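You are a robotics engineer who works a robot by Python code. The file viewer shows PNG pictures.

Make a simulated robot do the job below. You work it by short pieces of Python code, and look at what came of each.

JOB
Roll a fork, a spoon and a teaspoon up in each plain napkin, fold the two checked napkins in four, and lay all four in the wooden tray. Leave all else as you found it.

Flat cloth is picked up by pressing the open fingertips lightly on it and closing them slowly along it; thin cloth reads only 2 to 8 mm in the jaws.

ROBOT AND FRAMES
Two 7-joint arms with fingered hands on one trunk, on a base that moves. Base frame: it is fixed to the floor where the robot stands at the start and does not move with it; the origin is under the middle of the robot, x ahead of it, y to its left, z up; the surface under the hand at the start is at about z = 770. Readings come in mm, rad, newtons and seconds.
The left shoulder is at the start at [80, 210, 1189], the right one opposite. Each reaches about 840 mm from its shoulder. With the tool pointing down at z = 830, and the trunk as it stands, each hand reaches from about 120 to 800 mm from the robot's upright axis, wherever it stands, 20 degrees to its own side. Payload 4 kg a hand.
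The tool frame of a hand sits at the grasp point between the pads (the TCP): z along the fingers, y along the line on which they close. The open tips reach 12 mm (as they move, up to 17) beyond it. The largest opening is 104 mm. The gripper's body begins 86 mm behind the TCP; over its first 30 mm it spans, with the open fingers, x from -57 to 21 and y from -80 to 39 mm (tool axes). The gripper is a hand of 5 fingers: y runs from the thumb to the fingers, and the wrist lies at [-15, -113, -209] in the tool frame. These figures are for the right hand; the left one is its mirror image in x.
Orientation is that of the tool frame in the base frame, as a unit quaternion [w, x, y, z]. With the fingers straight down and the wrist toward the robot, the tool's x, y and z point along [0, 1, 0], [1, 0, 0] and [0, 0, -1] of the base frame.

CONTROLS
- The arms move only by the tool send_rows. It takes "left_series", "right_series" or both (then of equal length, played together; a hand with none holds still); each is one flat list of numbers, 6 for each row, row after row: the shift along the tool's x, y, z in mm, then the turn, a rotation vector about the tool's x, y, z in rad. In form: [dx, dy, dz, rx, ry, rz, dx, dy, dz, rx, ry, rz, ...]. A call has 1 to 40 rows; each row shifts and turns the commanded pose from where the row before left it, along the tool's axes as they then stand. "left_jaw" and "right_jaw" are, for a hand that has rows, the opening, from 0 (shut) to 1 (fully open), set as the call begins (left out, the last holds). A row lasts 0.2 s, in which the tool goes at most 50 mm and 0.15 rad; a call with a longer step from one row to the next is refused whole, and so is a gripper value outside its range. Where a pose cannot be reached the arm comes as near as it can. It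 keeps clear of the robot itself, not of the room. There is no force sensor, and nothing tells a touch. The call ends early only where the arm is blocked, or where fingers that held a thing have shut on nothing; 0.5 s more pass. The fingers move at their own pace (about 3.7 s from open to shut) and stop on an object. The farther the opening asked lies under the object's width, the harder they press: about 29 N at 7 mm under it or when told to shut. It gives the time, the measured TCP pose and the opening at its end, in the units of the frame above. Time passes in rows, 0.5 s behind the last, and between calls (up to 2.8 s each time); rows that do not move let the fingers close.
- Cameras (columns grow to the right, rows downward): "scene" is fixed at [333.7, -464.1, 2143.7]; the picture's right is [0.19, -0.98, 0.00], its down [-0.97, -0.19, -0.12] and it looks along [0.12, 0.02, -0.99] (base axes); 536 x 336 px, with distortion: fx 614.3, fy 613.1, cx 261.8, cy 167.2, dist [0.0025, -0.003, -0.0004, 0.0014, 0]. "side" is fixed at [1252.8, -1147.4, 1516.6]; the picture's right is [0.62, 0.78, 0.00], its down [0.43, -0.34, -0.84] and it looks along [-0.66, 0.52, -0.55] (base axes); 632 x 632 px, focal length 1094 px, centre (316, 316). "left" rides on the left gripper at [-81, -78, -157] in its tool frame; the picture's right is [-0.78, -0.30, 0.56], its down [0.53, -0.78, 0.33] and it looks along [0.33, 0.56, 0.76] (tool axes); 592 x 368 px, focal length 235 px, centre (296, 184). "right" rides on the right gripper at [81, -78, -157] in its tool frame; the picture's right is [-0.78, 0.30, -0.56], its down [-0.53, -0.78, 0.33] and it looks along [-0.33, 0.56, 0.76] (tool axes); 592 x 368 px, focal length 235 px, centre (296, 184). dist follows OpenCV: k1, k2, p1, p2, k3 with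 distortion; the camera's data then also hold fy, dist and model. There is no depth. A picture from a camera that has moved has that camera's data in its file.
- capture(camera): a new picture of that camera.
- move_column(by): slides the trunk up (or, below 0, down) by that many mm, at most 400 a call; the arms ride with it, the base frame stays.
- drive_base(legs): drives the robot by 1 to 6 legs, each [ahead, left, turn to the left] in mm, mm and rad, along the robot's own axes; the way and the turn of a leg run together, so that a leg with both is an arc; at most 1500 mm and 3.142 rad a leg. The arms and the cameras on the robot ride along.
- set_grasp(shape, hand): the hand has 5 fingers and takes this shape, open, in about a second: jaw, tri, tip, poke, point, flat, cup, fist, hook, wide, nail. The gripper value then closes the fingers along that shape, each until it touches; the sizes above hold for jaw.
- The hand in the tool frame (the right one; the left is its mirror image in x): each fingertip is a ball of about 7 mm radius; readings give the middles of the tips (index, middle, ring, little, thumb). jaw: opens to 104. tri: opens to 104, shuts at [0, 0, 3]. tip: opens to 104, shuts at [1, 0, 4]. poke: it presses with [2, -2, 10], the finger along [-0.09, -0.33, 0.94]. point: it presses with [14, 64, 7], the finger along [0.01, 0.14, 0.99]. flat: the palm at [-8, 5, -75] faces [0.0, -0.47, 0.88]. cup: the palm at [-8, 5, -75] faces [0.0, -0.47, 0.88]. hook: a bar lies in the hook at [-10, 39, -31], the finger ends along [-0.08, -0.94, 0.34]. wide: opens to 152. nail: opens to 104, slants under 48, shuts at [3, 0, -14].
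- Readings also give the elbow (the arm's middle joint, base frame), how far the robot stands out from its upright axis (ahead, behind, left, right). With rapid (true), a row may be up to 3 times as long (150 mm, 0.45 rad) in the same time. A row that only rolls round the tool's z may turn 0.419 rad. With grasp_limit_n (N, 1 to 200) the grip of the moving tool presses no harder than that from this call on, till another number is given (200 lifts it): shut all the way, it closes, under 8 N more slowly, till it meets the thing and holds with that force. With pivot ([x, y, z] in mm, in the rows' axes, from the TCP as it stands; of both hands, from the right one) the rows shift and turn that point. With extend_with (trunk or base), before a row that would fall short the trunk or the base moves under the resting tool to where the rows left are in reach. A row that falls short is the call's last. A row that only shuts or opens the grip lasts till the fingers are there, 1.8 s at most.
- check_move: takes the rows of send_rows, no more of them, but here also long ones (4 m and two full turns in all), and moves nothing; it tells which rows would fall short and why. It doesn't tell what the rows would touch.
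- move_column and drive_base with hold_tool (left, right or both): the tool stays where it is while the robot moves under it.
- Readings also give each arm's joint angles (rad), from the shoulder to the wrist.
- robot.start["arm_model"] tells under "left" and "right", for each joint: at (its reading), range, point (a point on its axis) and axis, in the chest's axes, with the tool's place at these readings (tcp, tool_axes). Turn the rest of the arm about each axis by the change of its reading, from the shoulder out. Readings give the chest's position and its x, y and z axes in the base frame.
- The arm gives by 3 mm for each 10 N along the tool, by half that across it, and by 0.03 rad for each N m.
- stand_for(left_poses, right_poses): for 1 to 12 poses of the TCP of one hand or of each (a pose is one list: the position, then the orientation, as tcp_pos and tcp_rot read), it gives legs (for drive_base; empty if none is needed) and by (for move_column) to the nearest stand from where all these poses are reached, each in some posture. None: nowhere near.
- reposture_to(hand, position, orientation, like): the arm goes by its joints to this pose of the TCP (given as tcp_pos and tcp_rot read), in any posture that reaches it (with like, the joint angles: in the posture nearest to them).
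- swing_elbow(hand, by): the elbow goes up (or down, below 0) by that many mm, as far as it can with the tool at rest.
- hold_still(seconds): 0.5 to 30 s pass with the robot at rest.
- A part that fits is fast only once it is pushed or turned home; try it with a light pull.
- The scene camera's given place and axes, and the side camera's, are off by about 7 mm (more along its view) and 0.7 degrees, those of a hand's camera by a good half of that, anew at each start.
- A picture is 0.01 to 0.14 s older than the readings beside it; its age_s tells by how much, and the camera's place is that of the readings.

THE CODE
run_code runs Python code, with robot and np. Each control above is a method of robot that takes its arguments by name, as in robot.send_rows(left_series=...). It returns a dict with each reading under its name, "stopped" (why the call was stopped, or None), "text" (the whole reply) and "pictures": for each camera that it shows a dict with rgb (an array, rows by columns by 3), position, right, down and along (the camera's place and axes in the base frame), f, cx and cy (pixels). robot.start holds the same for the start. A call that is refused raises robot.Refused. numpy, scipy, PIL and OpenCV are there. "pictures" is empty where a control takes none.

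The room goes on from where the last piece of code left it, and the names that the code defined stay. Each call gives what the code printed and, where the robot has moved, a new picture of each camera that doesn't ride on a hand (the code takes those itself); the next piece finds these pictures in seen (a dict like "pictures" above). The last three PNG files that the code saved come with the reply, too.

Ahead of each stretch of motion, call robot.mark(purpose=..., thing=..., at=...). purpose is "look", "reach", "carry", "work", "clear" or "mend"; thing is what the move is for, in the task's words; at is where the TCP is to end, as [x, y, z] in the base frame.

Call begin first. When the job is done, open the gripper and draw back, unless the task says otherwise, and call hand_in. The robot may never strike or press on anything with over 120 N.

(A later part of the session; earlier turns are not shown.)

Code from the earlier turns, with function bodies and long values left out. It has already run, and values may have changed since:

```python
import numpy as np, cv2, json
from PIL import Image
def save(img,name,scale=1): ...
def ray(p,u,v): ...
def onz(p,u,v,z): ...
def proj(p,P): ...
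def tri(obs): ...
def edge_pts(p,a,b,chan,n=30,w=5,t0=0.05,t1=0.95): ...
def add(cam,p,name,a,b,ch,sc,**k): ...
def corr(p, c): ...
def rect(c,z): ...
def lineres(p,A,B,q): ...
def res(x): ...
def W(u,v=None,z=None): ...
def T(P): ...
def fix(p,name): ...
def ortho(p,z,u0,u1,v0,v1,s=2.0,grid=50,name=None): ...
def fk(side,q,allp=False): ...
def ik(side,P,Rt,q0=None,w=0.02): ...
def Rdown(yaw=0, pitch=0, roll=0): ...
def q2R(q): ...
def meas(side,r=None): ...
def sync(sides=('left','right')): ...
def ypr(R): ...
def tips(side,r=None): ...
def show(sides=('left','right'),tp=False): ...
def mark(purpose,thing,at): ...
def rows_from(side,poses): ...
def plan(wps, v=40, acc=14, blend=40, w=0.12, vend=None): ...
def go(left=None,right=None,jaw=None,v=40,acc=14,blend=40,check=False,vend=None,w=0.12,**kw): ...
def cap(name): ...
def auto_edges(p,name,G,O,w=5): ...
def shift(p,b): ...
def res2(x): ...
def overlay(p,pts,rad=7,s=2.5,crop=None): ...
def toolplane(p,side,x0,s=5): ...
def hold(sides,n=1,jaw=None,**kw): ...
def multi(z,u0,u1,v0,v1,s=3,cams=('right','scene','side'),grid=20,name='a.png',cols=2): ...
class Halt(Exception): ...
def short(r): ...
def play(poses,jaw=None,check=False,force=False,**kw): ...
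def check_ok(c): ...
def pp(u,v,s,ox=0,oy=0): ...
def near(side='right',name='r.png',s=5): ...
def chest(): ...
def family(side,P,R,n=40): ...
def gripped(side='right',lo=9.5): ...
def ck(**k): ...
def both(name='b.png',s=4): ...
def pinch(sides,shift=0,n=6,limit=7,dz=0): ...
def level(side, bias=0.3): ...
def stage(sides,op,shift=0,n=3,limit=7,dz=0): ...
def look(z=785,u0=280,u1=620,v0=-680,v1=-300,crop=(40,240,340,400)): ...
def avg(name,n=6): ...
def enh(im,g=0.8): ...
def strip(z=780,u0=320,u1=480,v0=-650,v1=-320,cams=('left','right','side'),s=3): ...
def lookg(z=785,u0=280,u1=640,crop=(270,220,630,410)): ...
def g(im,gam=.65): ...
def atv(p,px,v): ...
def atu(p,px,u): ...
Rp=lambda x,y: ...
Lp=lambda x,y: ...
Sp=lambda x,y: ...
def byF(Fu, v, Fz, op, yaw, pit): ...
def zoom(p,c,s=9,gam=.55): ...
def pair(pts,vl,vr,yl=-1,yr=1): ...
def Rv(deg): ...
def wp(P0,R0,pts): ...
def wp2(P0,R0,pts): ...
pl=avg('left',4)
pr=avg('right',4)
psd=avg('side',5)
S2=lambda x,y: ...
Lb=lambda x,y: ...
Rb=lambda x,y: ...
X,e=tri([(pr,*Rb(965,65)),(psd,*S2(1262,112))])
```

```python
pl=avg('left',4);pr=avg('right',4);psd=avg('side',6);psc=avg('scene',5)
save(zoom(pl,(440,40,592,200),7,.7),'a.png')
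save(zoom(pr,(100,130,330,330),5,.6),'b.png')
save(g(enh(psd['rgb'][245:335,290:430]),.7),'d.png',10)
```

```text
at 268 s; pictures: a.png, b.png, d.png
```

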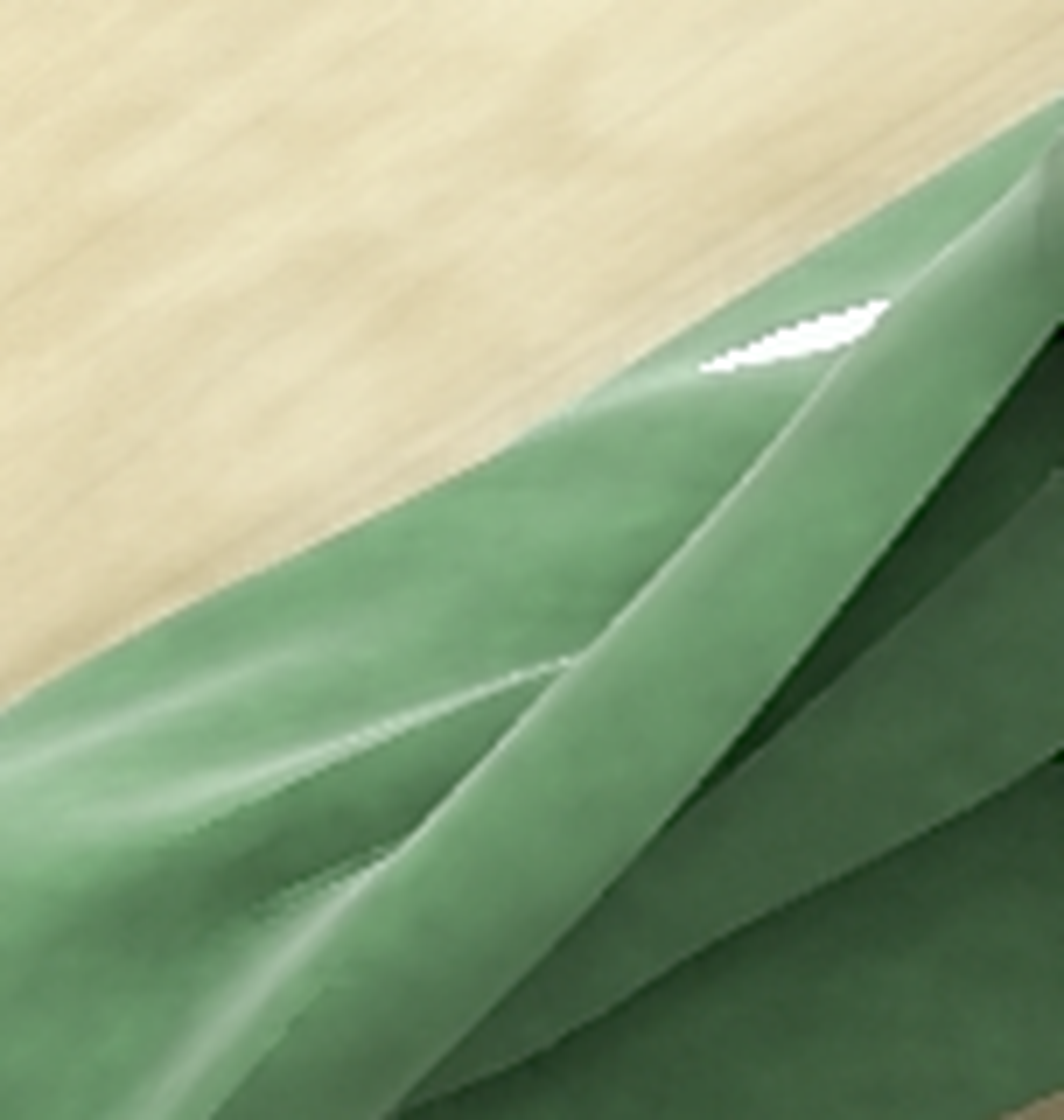

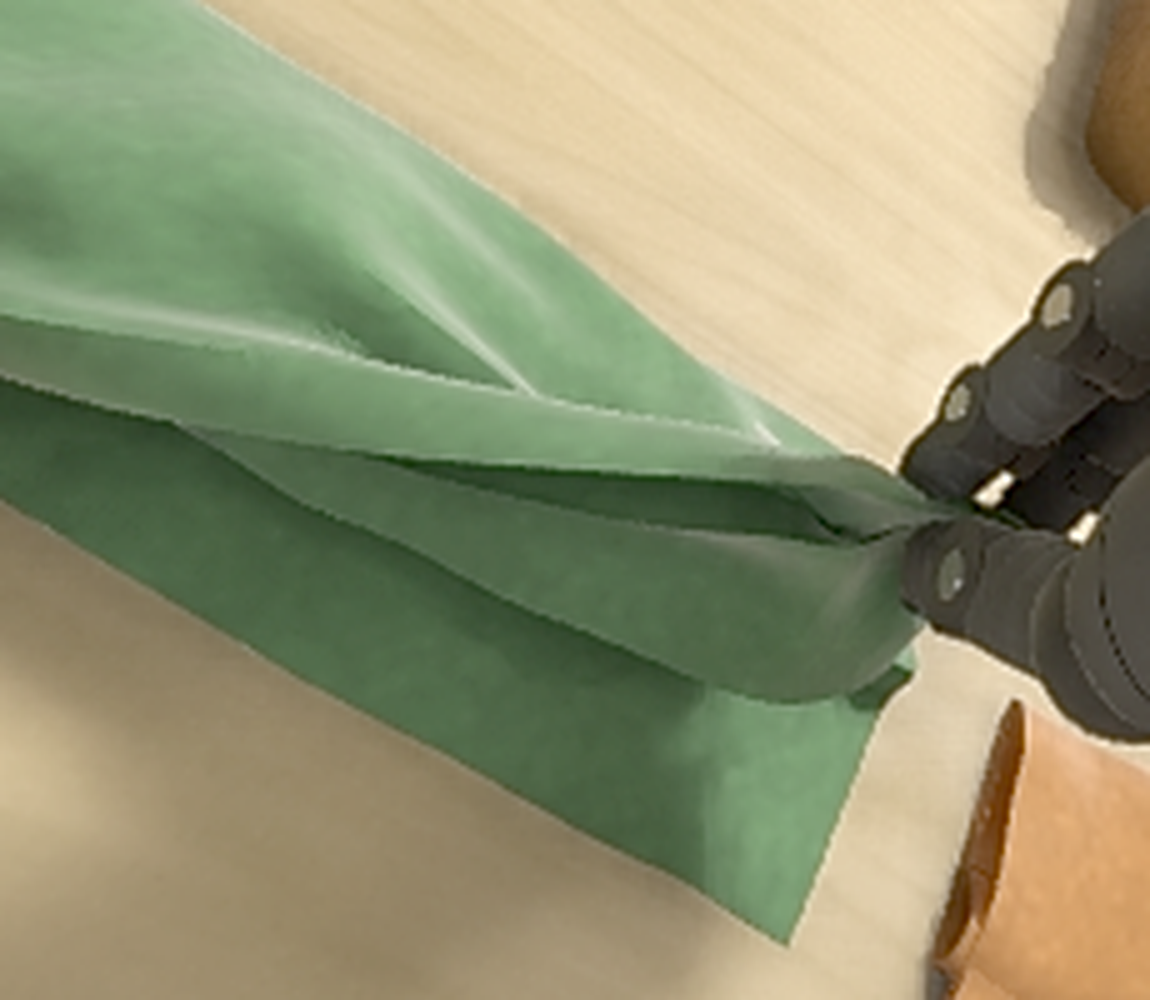

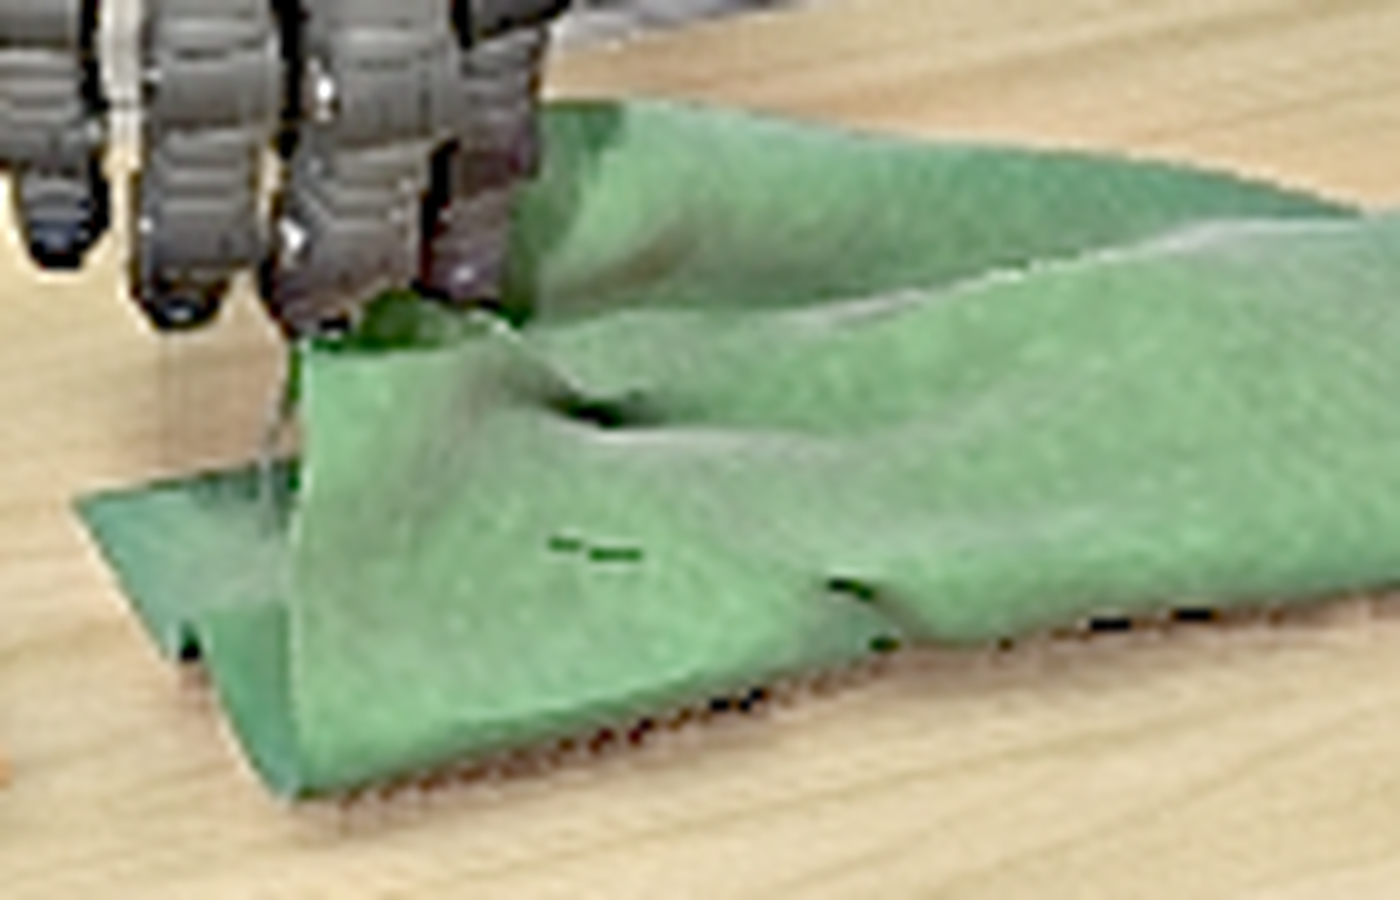

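```python
ims=[]
for p in (pl,pr):
    q=dict(p);q['rgb']=g(enh(p['rgb']),.7);ims.append(ortho(q,785,365,495,-340,-20,4.2,grid=20))
Image.fromarray(np.vstack(ims)).save('a.png')
save(zoom(pl,(290,170,450,320),7,.6),'b.png')
save(g(enh(psd['rgb'][245:305,430:525]),.7),'d.png',12)
```

```text
at 268 s; pictures: a.png, b.png, d.png
```

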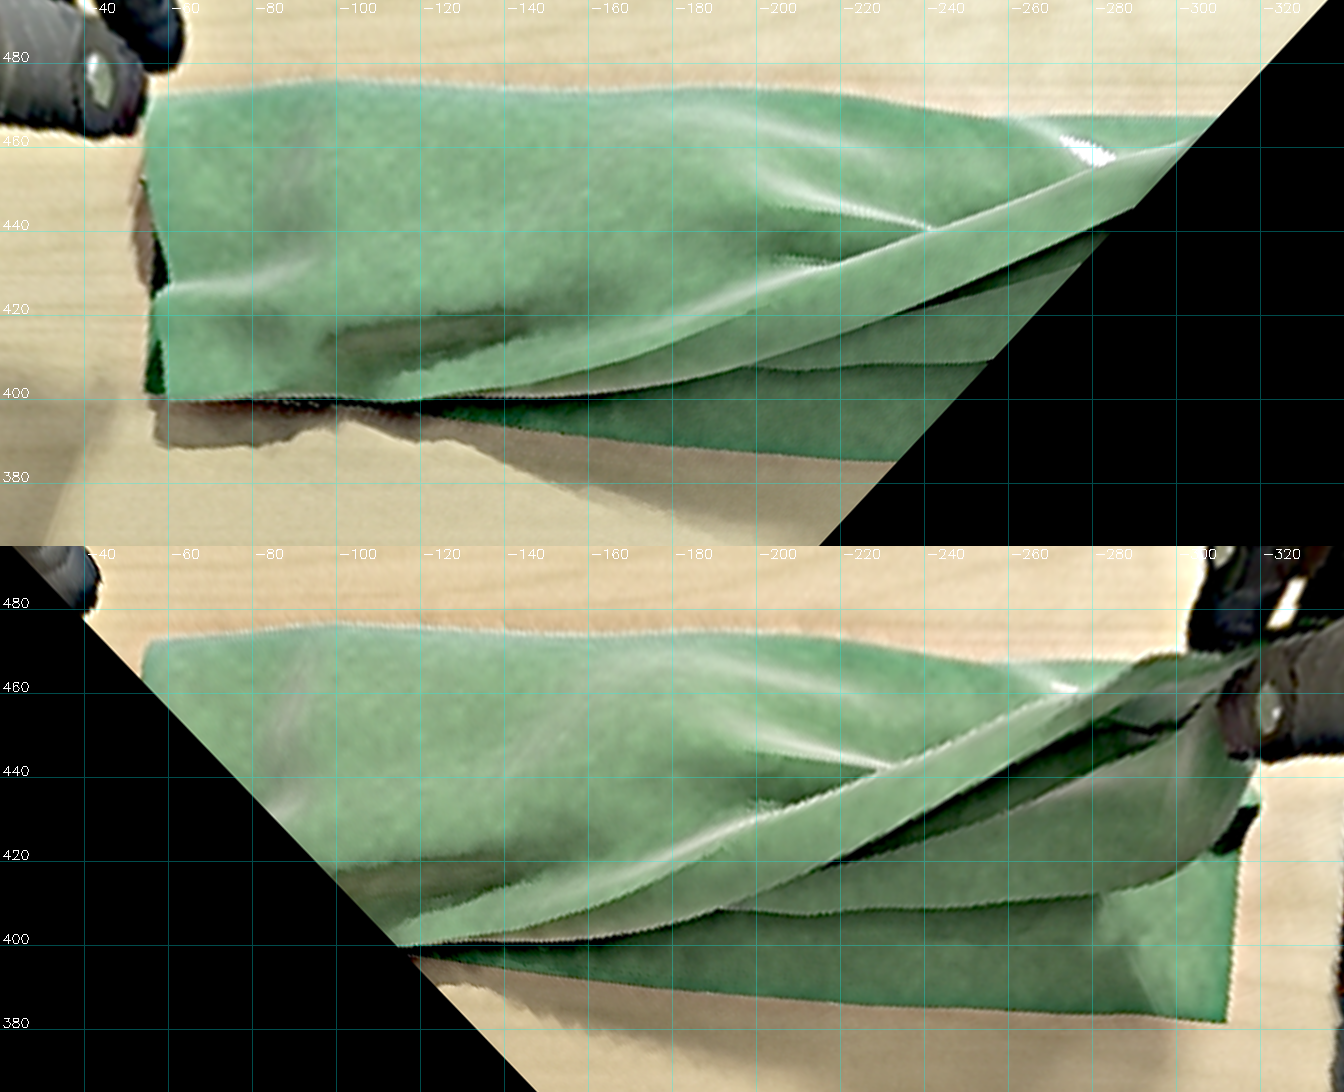

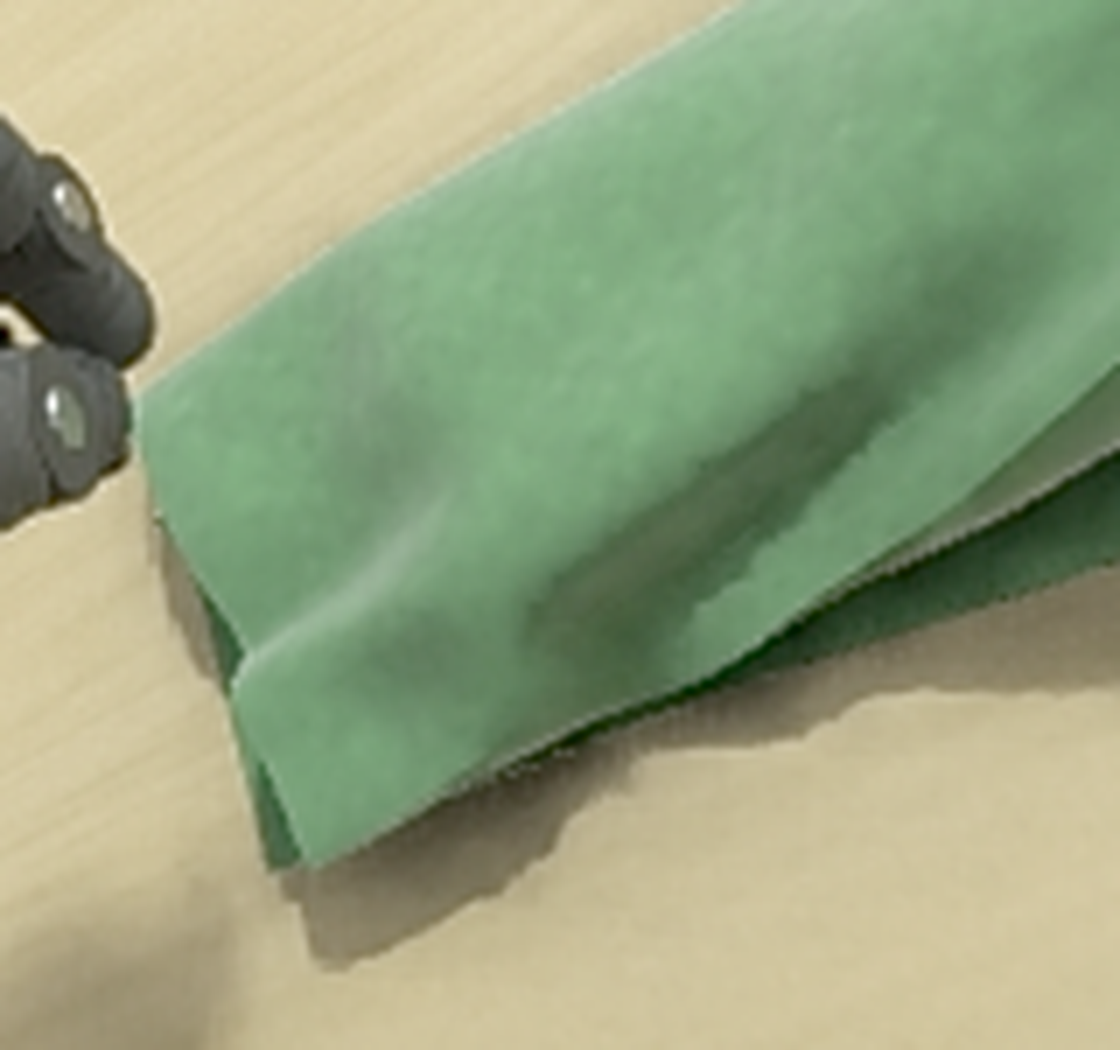

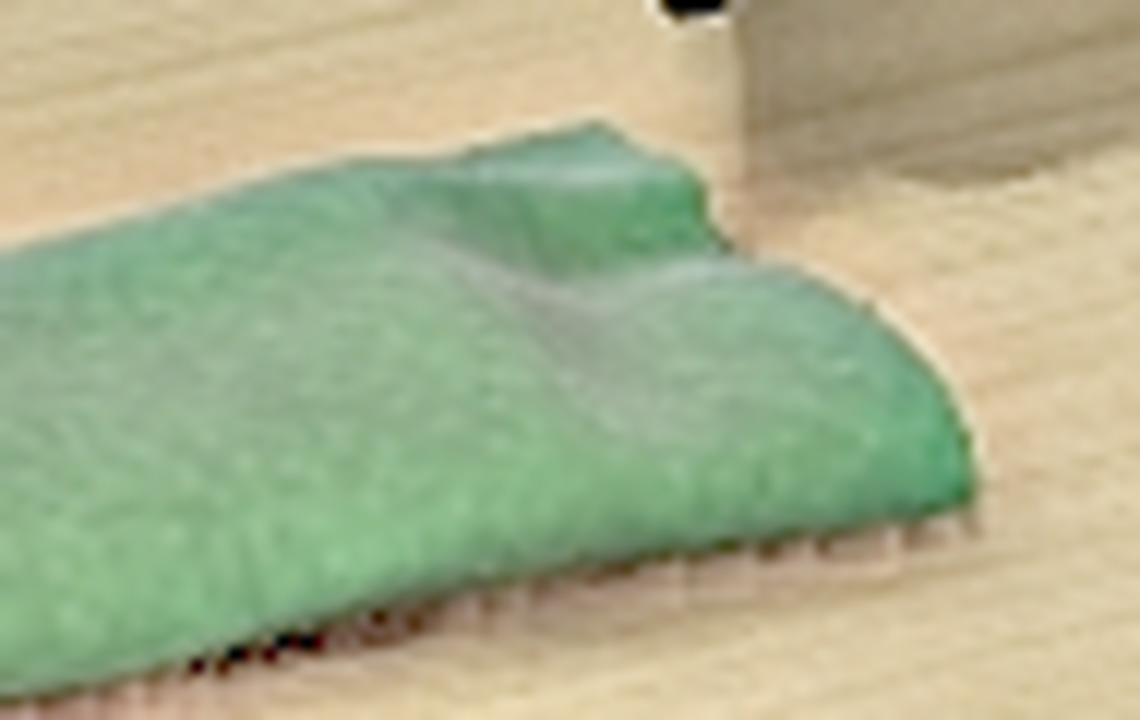

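```python
mark('mend','green napkin',(418,-80,786))
go(left=[((416,-79,815),Rdown(-2,-7)),((411,-79,786),Rdown(-2,-6))],jaw={'left':44},v=9,acc=4,blend=12,w=0.05,vend=3)
hold(['left'],1)
near('left','a.png')
stage(['left'],0,shift=8,n=9,limit=7)
show(['left'],True)
near('left','b.png')
save(cap('side')['rgb'][230:345,270:530],'d.png',5)
```

```text
t 274.4 stopped None chest [  21. -320. 1189.]
  left [418.6 -78.6 786.2] [-1.9 -6.3  0.1] err [-0.3  0.6  0.2] [ 0.1 -0.3  0.1] open 0.0 q [ 0.14 -0.27  0.09  2.04  0.24 -1.03 -0.31]
    tool tips [[-5.4, 3.5, 3.8], [10.6, 2.9, 3.8], [28.2, -0.2, 0.2], [42.9, 1.8, -12.5], [1.0, -8.8, 3.7]]
    tips [[422.3, -84.2, 782.8], [422.3, -68.1, 782.8], [419.4, -50.4, 786.0], [420.4, -35.8, 798.9], [410.3, -77.4, 781.6]]
at 274 s; pictures: scene, side, a.png, b.png, d.png
```

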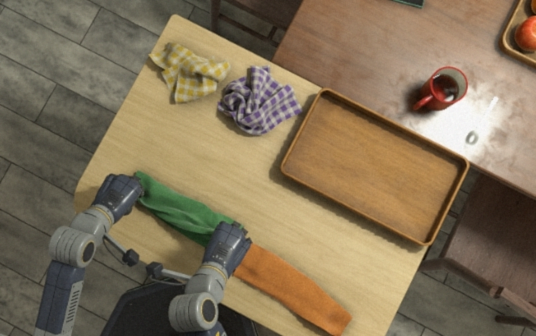

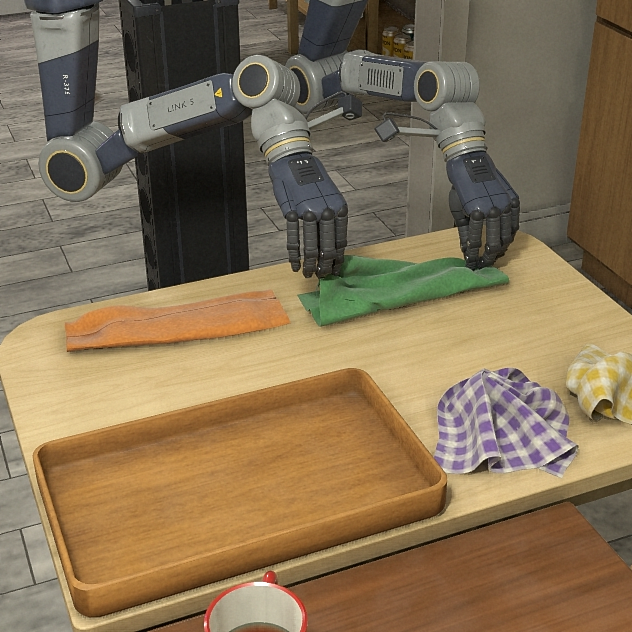

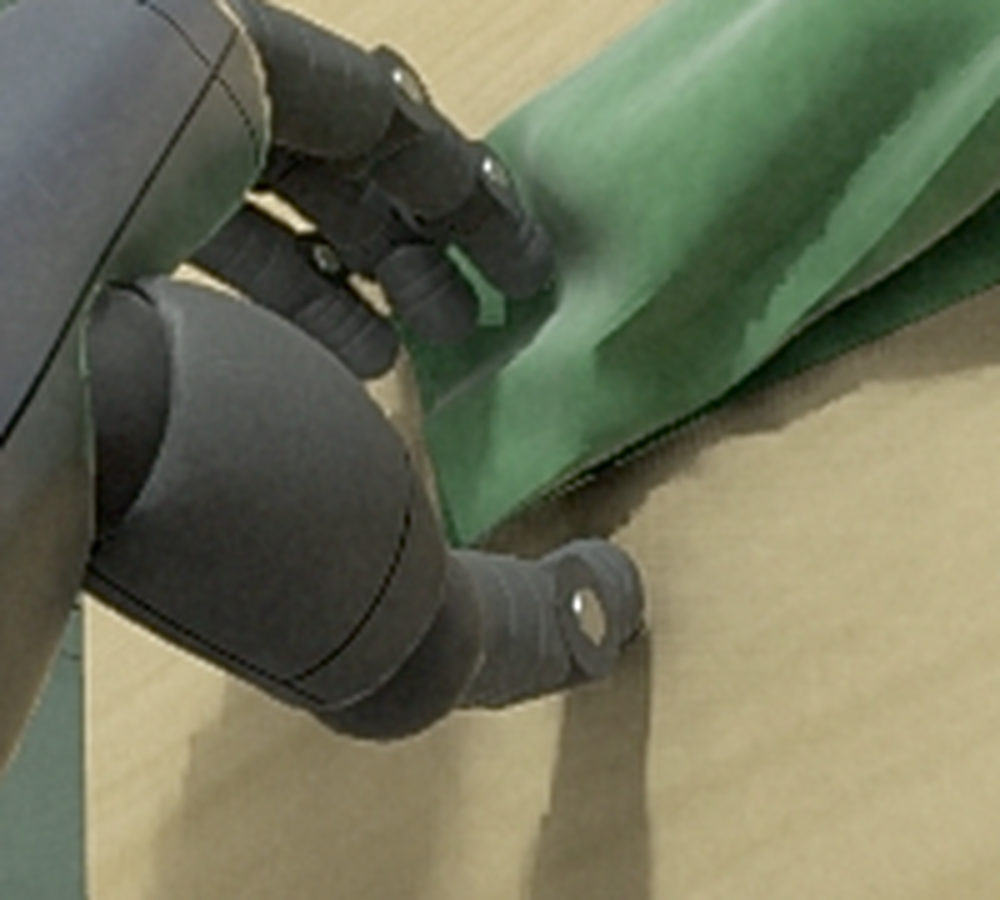

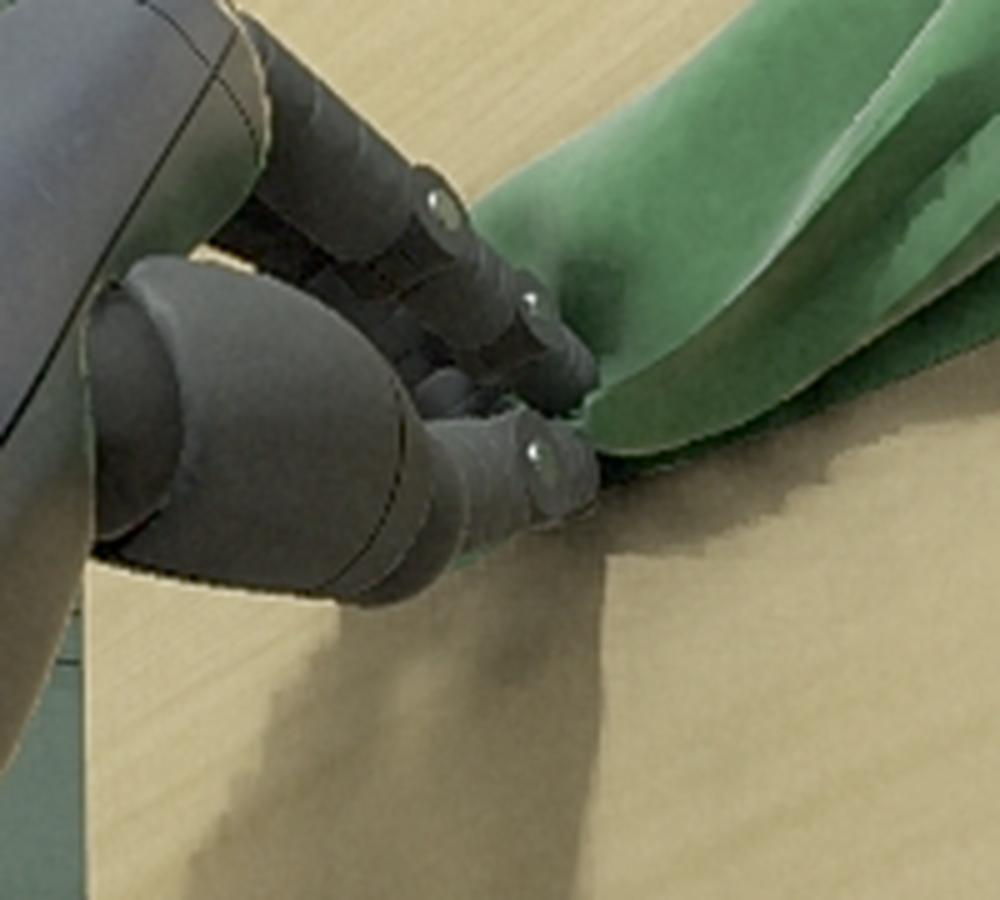

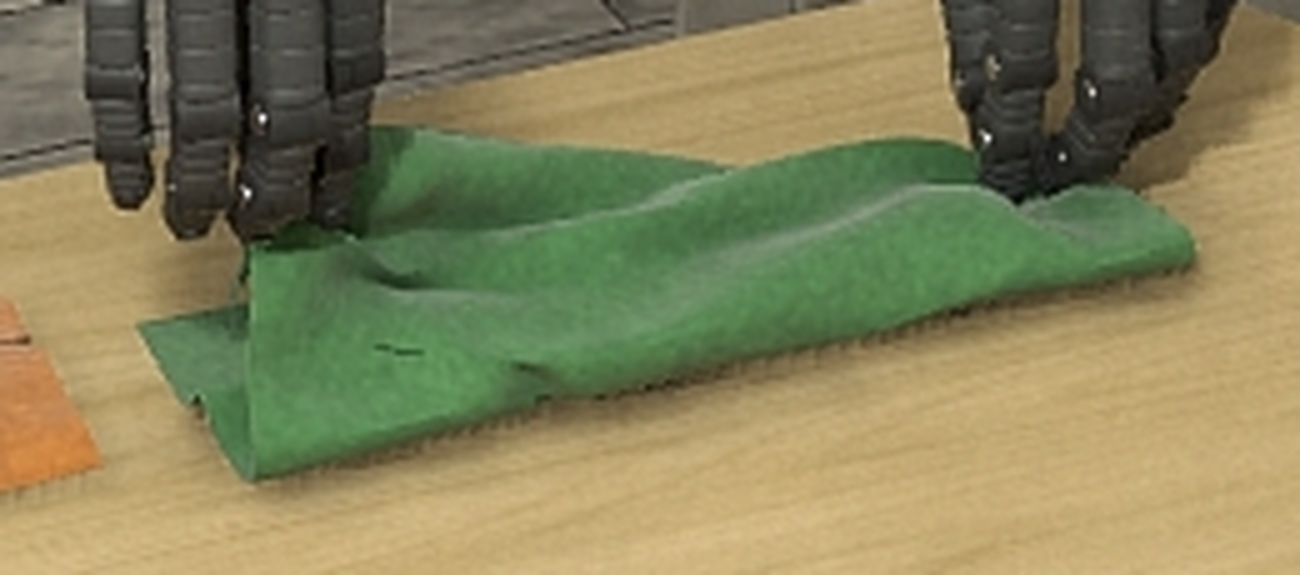

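```python
mark('mend','green napkin',(462,-188,845))
go(left=[((428,-79,815),Rdown(-2,-10)),((462,-79,843),Rdown(-2,-18))],right=[((446,-297,843),Rdown(2,-13)),((462,-297,850),Rdown(2,-18))],v=9,acc=3,blend=14,w=0.05,vend=3)
show(['left','right'],False)
lookg(u0=280,u1=560,crop=(260,200,600,370))
```

```text
t 277.0 stopped None chest [  22. -320. 1189.]
  left [461.1 -78.8 843.3] [ -2.  -18.1   0.3] err [-0.9  0.2  0.3] [ 0.  -0.1  0.3] open 0.0 q [ 0.14 -0.22  0.09  2.09  0.29 -0.94 -0.32]
  right [ 462.7 -297.1  849.2] [  2.1 -18.1   0. ] err [ 0.7 -0.1 -0.8] [ 0.1 -0.1  0. ] open 0.0 q [-0.37  0.11 -0.5   1.84 -0.65 -1.26  0.84]
at 277 s; pictures: scene, side, a.png, d.png, b.png
```

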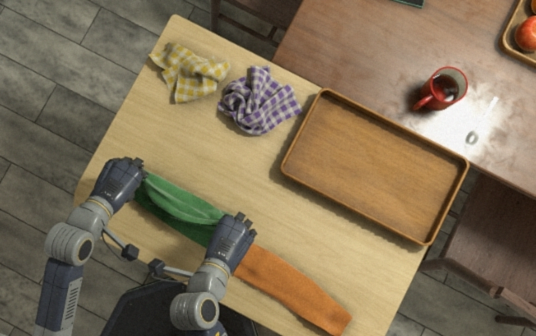

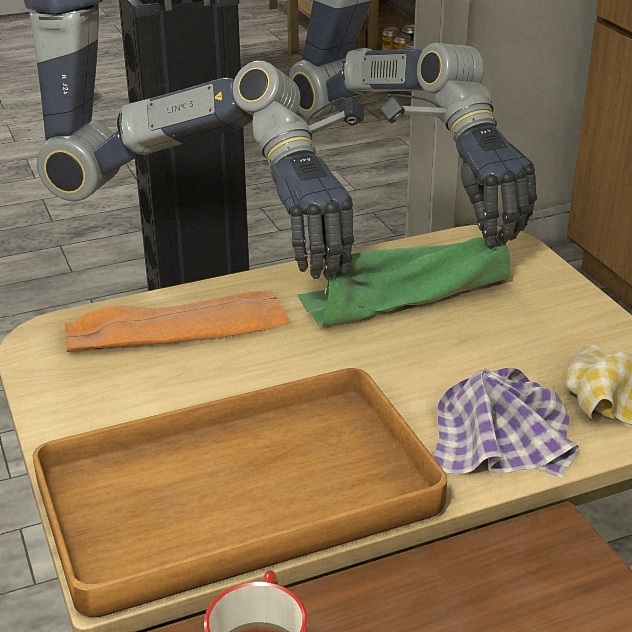

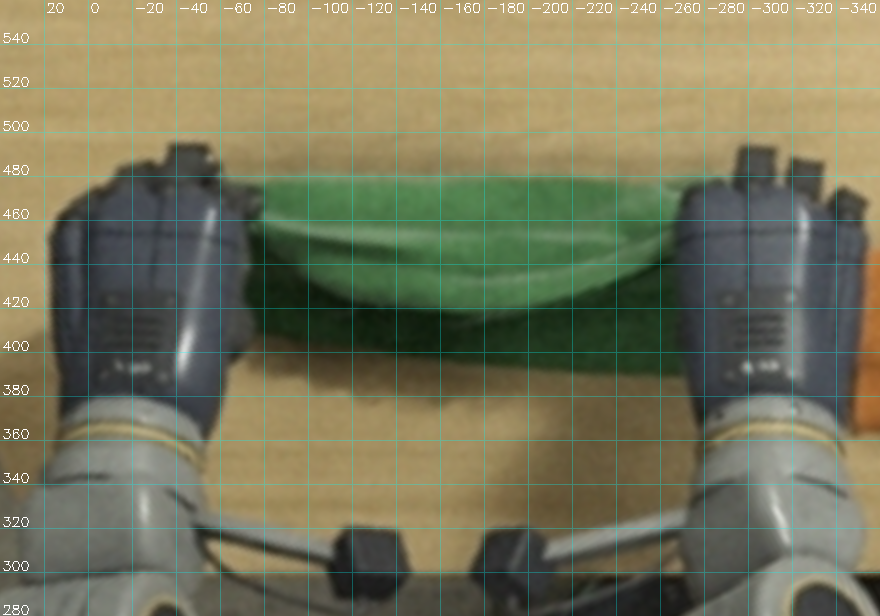

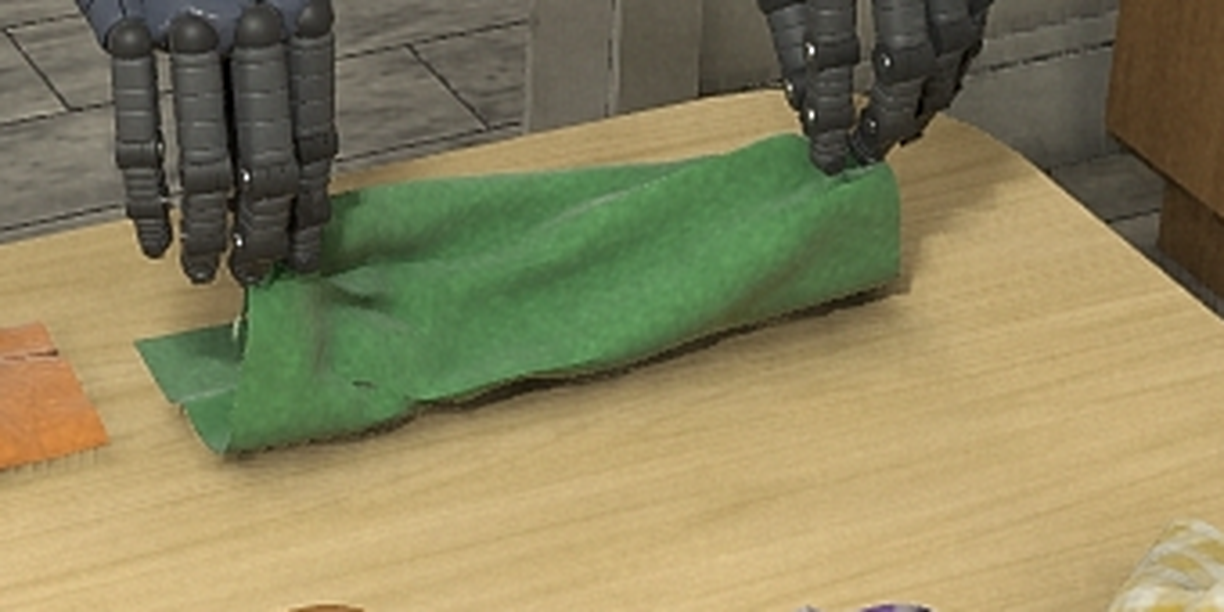

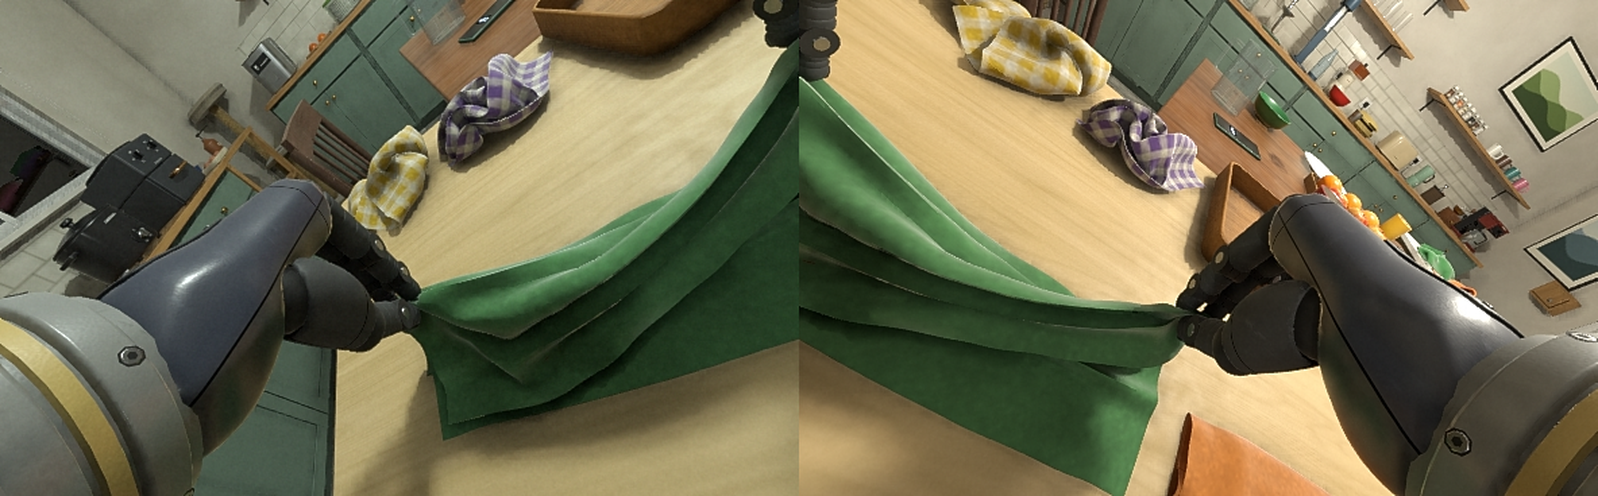

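```python
mark('mend','green napkin',(512,-188,806))
go(left=[((497,-76,835),Rdown(-2,-16)),((526,-74,806),Rdown(-2,-12))],right=[((484,-299,838),Rdown(2,-16)),((498,-300,808),Rdown(2,-12))],v=9,acc=3,blend=18,w=0.05,vend=3)
show(['left','right'],False)
lookg(u0=280,u1=560,crop=(260,200,600,370))
```

```text
t 279.9 stopped None chest [  22. -320. 1189.]
  left [525.6 -73.7 806.4] [ -2.1 -12.4   0.1] err [-0.4  0.3  0.4] [-0.1 -0.4  0.1] open 0.0 q [ 0.12  0.04  0.08  1.8   0.22 -1.   -0.28]
  right [ 498.5 -300.1  807. ] [  2.1 -12.    0.4] err [ 0.5 -0.1 -1. ] [0.1 0.  0.4] open 0.0 q [-0.32  0.2  -0.44  1.66 -0.49 -1.2   0.79]
at 280 s; pictures: scene, side, a.png, d.png, b.png
```

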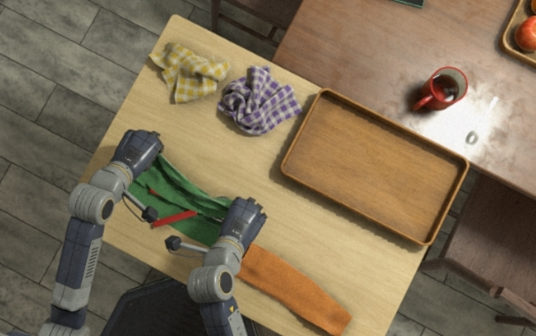

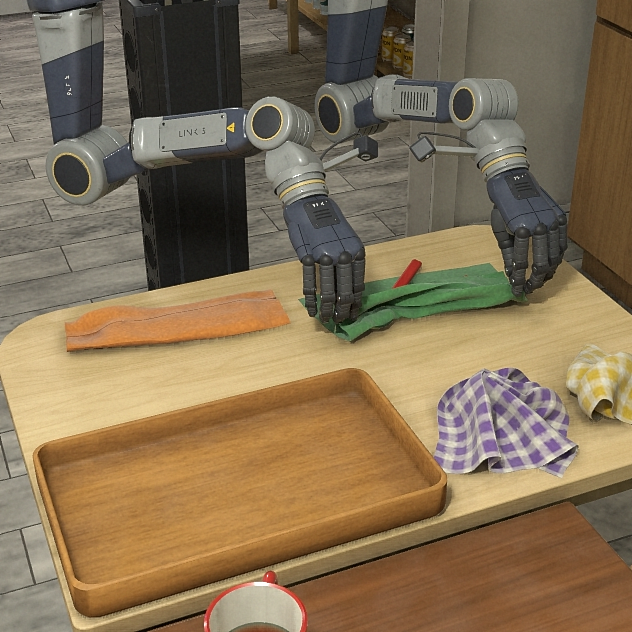

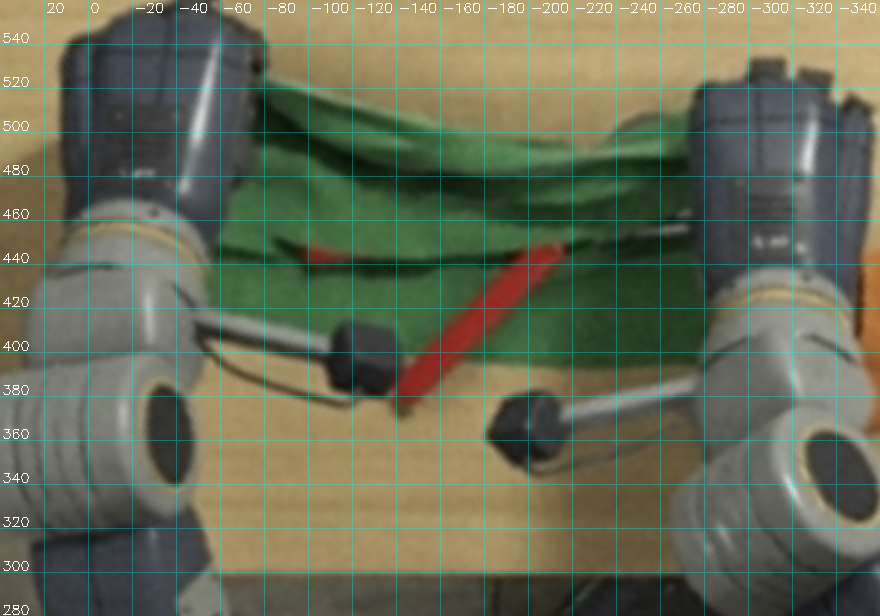

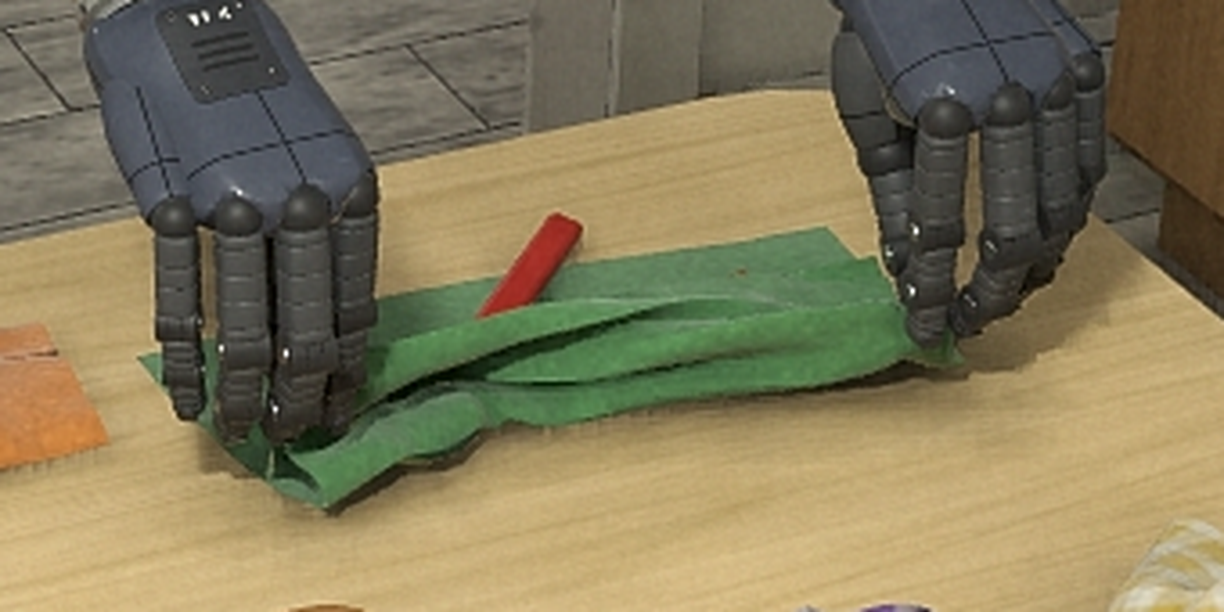

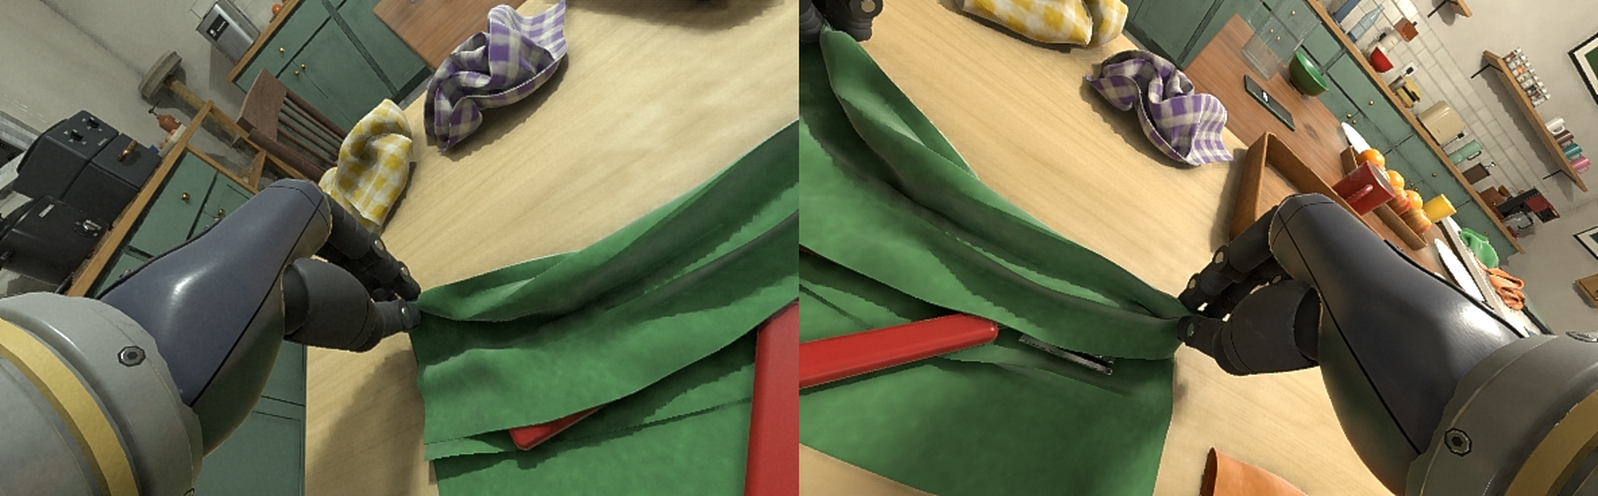

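```python
pl=avg('left',3);pr=avg('right',3);psd=avg('side',5);psc=avg('scene',5)
save(zoom(pr,(0,100,300,368),4,.6),'b.png')
save(g(enh(psd['rgb'][250:350,295:445]),.6),'d.png',9)
q=dict(psc);q['rgb']=enh(psc['rgb']);ortho(q,780,360,540,-330,-40,4.2,grid=20,name='a.png')
X,e=tri([(psc,*proj(psc,W(375,-141,785))),(psd,260+570/3.6,200+218/3.6)]);print('handle end',T(X).round(),e)
X,e=tri([(psc,*proj(psc,W(447,-213,785))),(pr,(995-799)/1.35,330/1.35)]);print('handle neck',T(X).round(),e)
```

```text
handle end [ 375. -138.  776.] [1.4, 1.4]
handle neck [ 447. -214.  785.] [1.0, 1.0]
at 280 s; pictures: b.png, d.png, a.png
```

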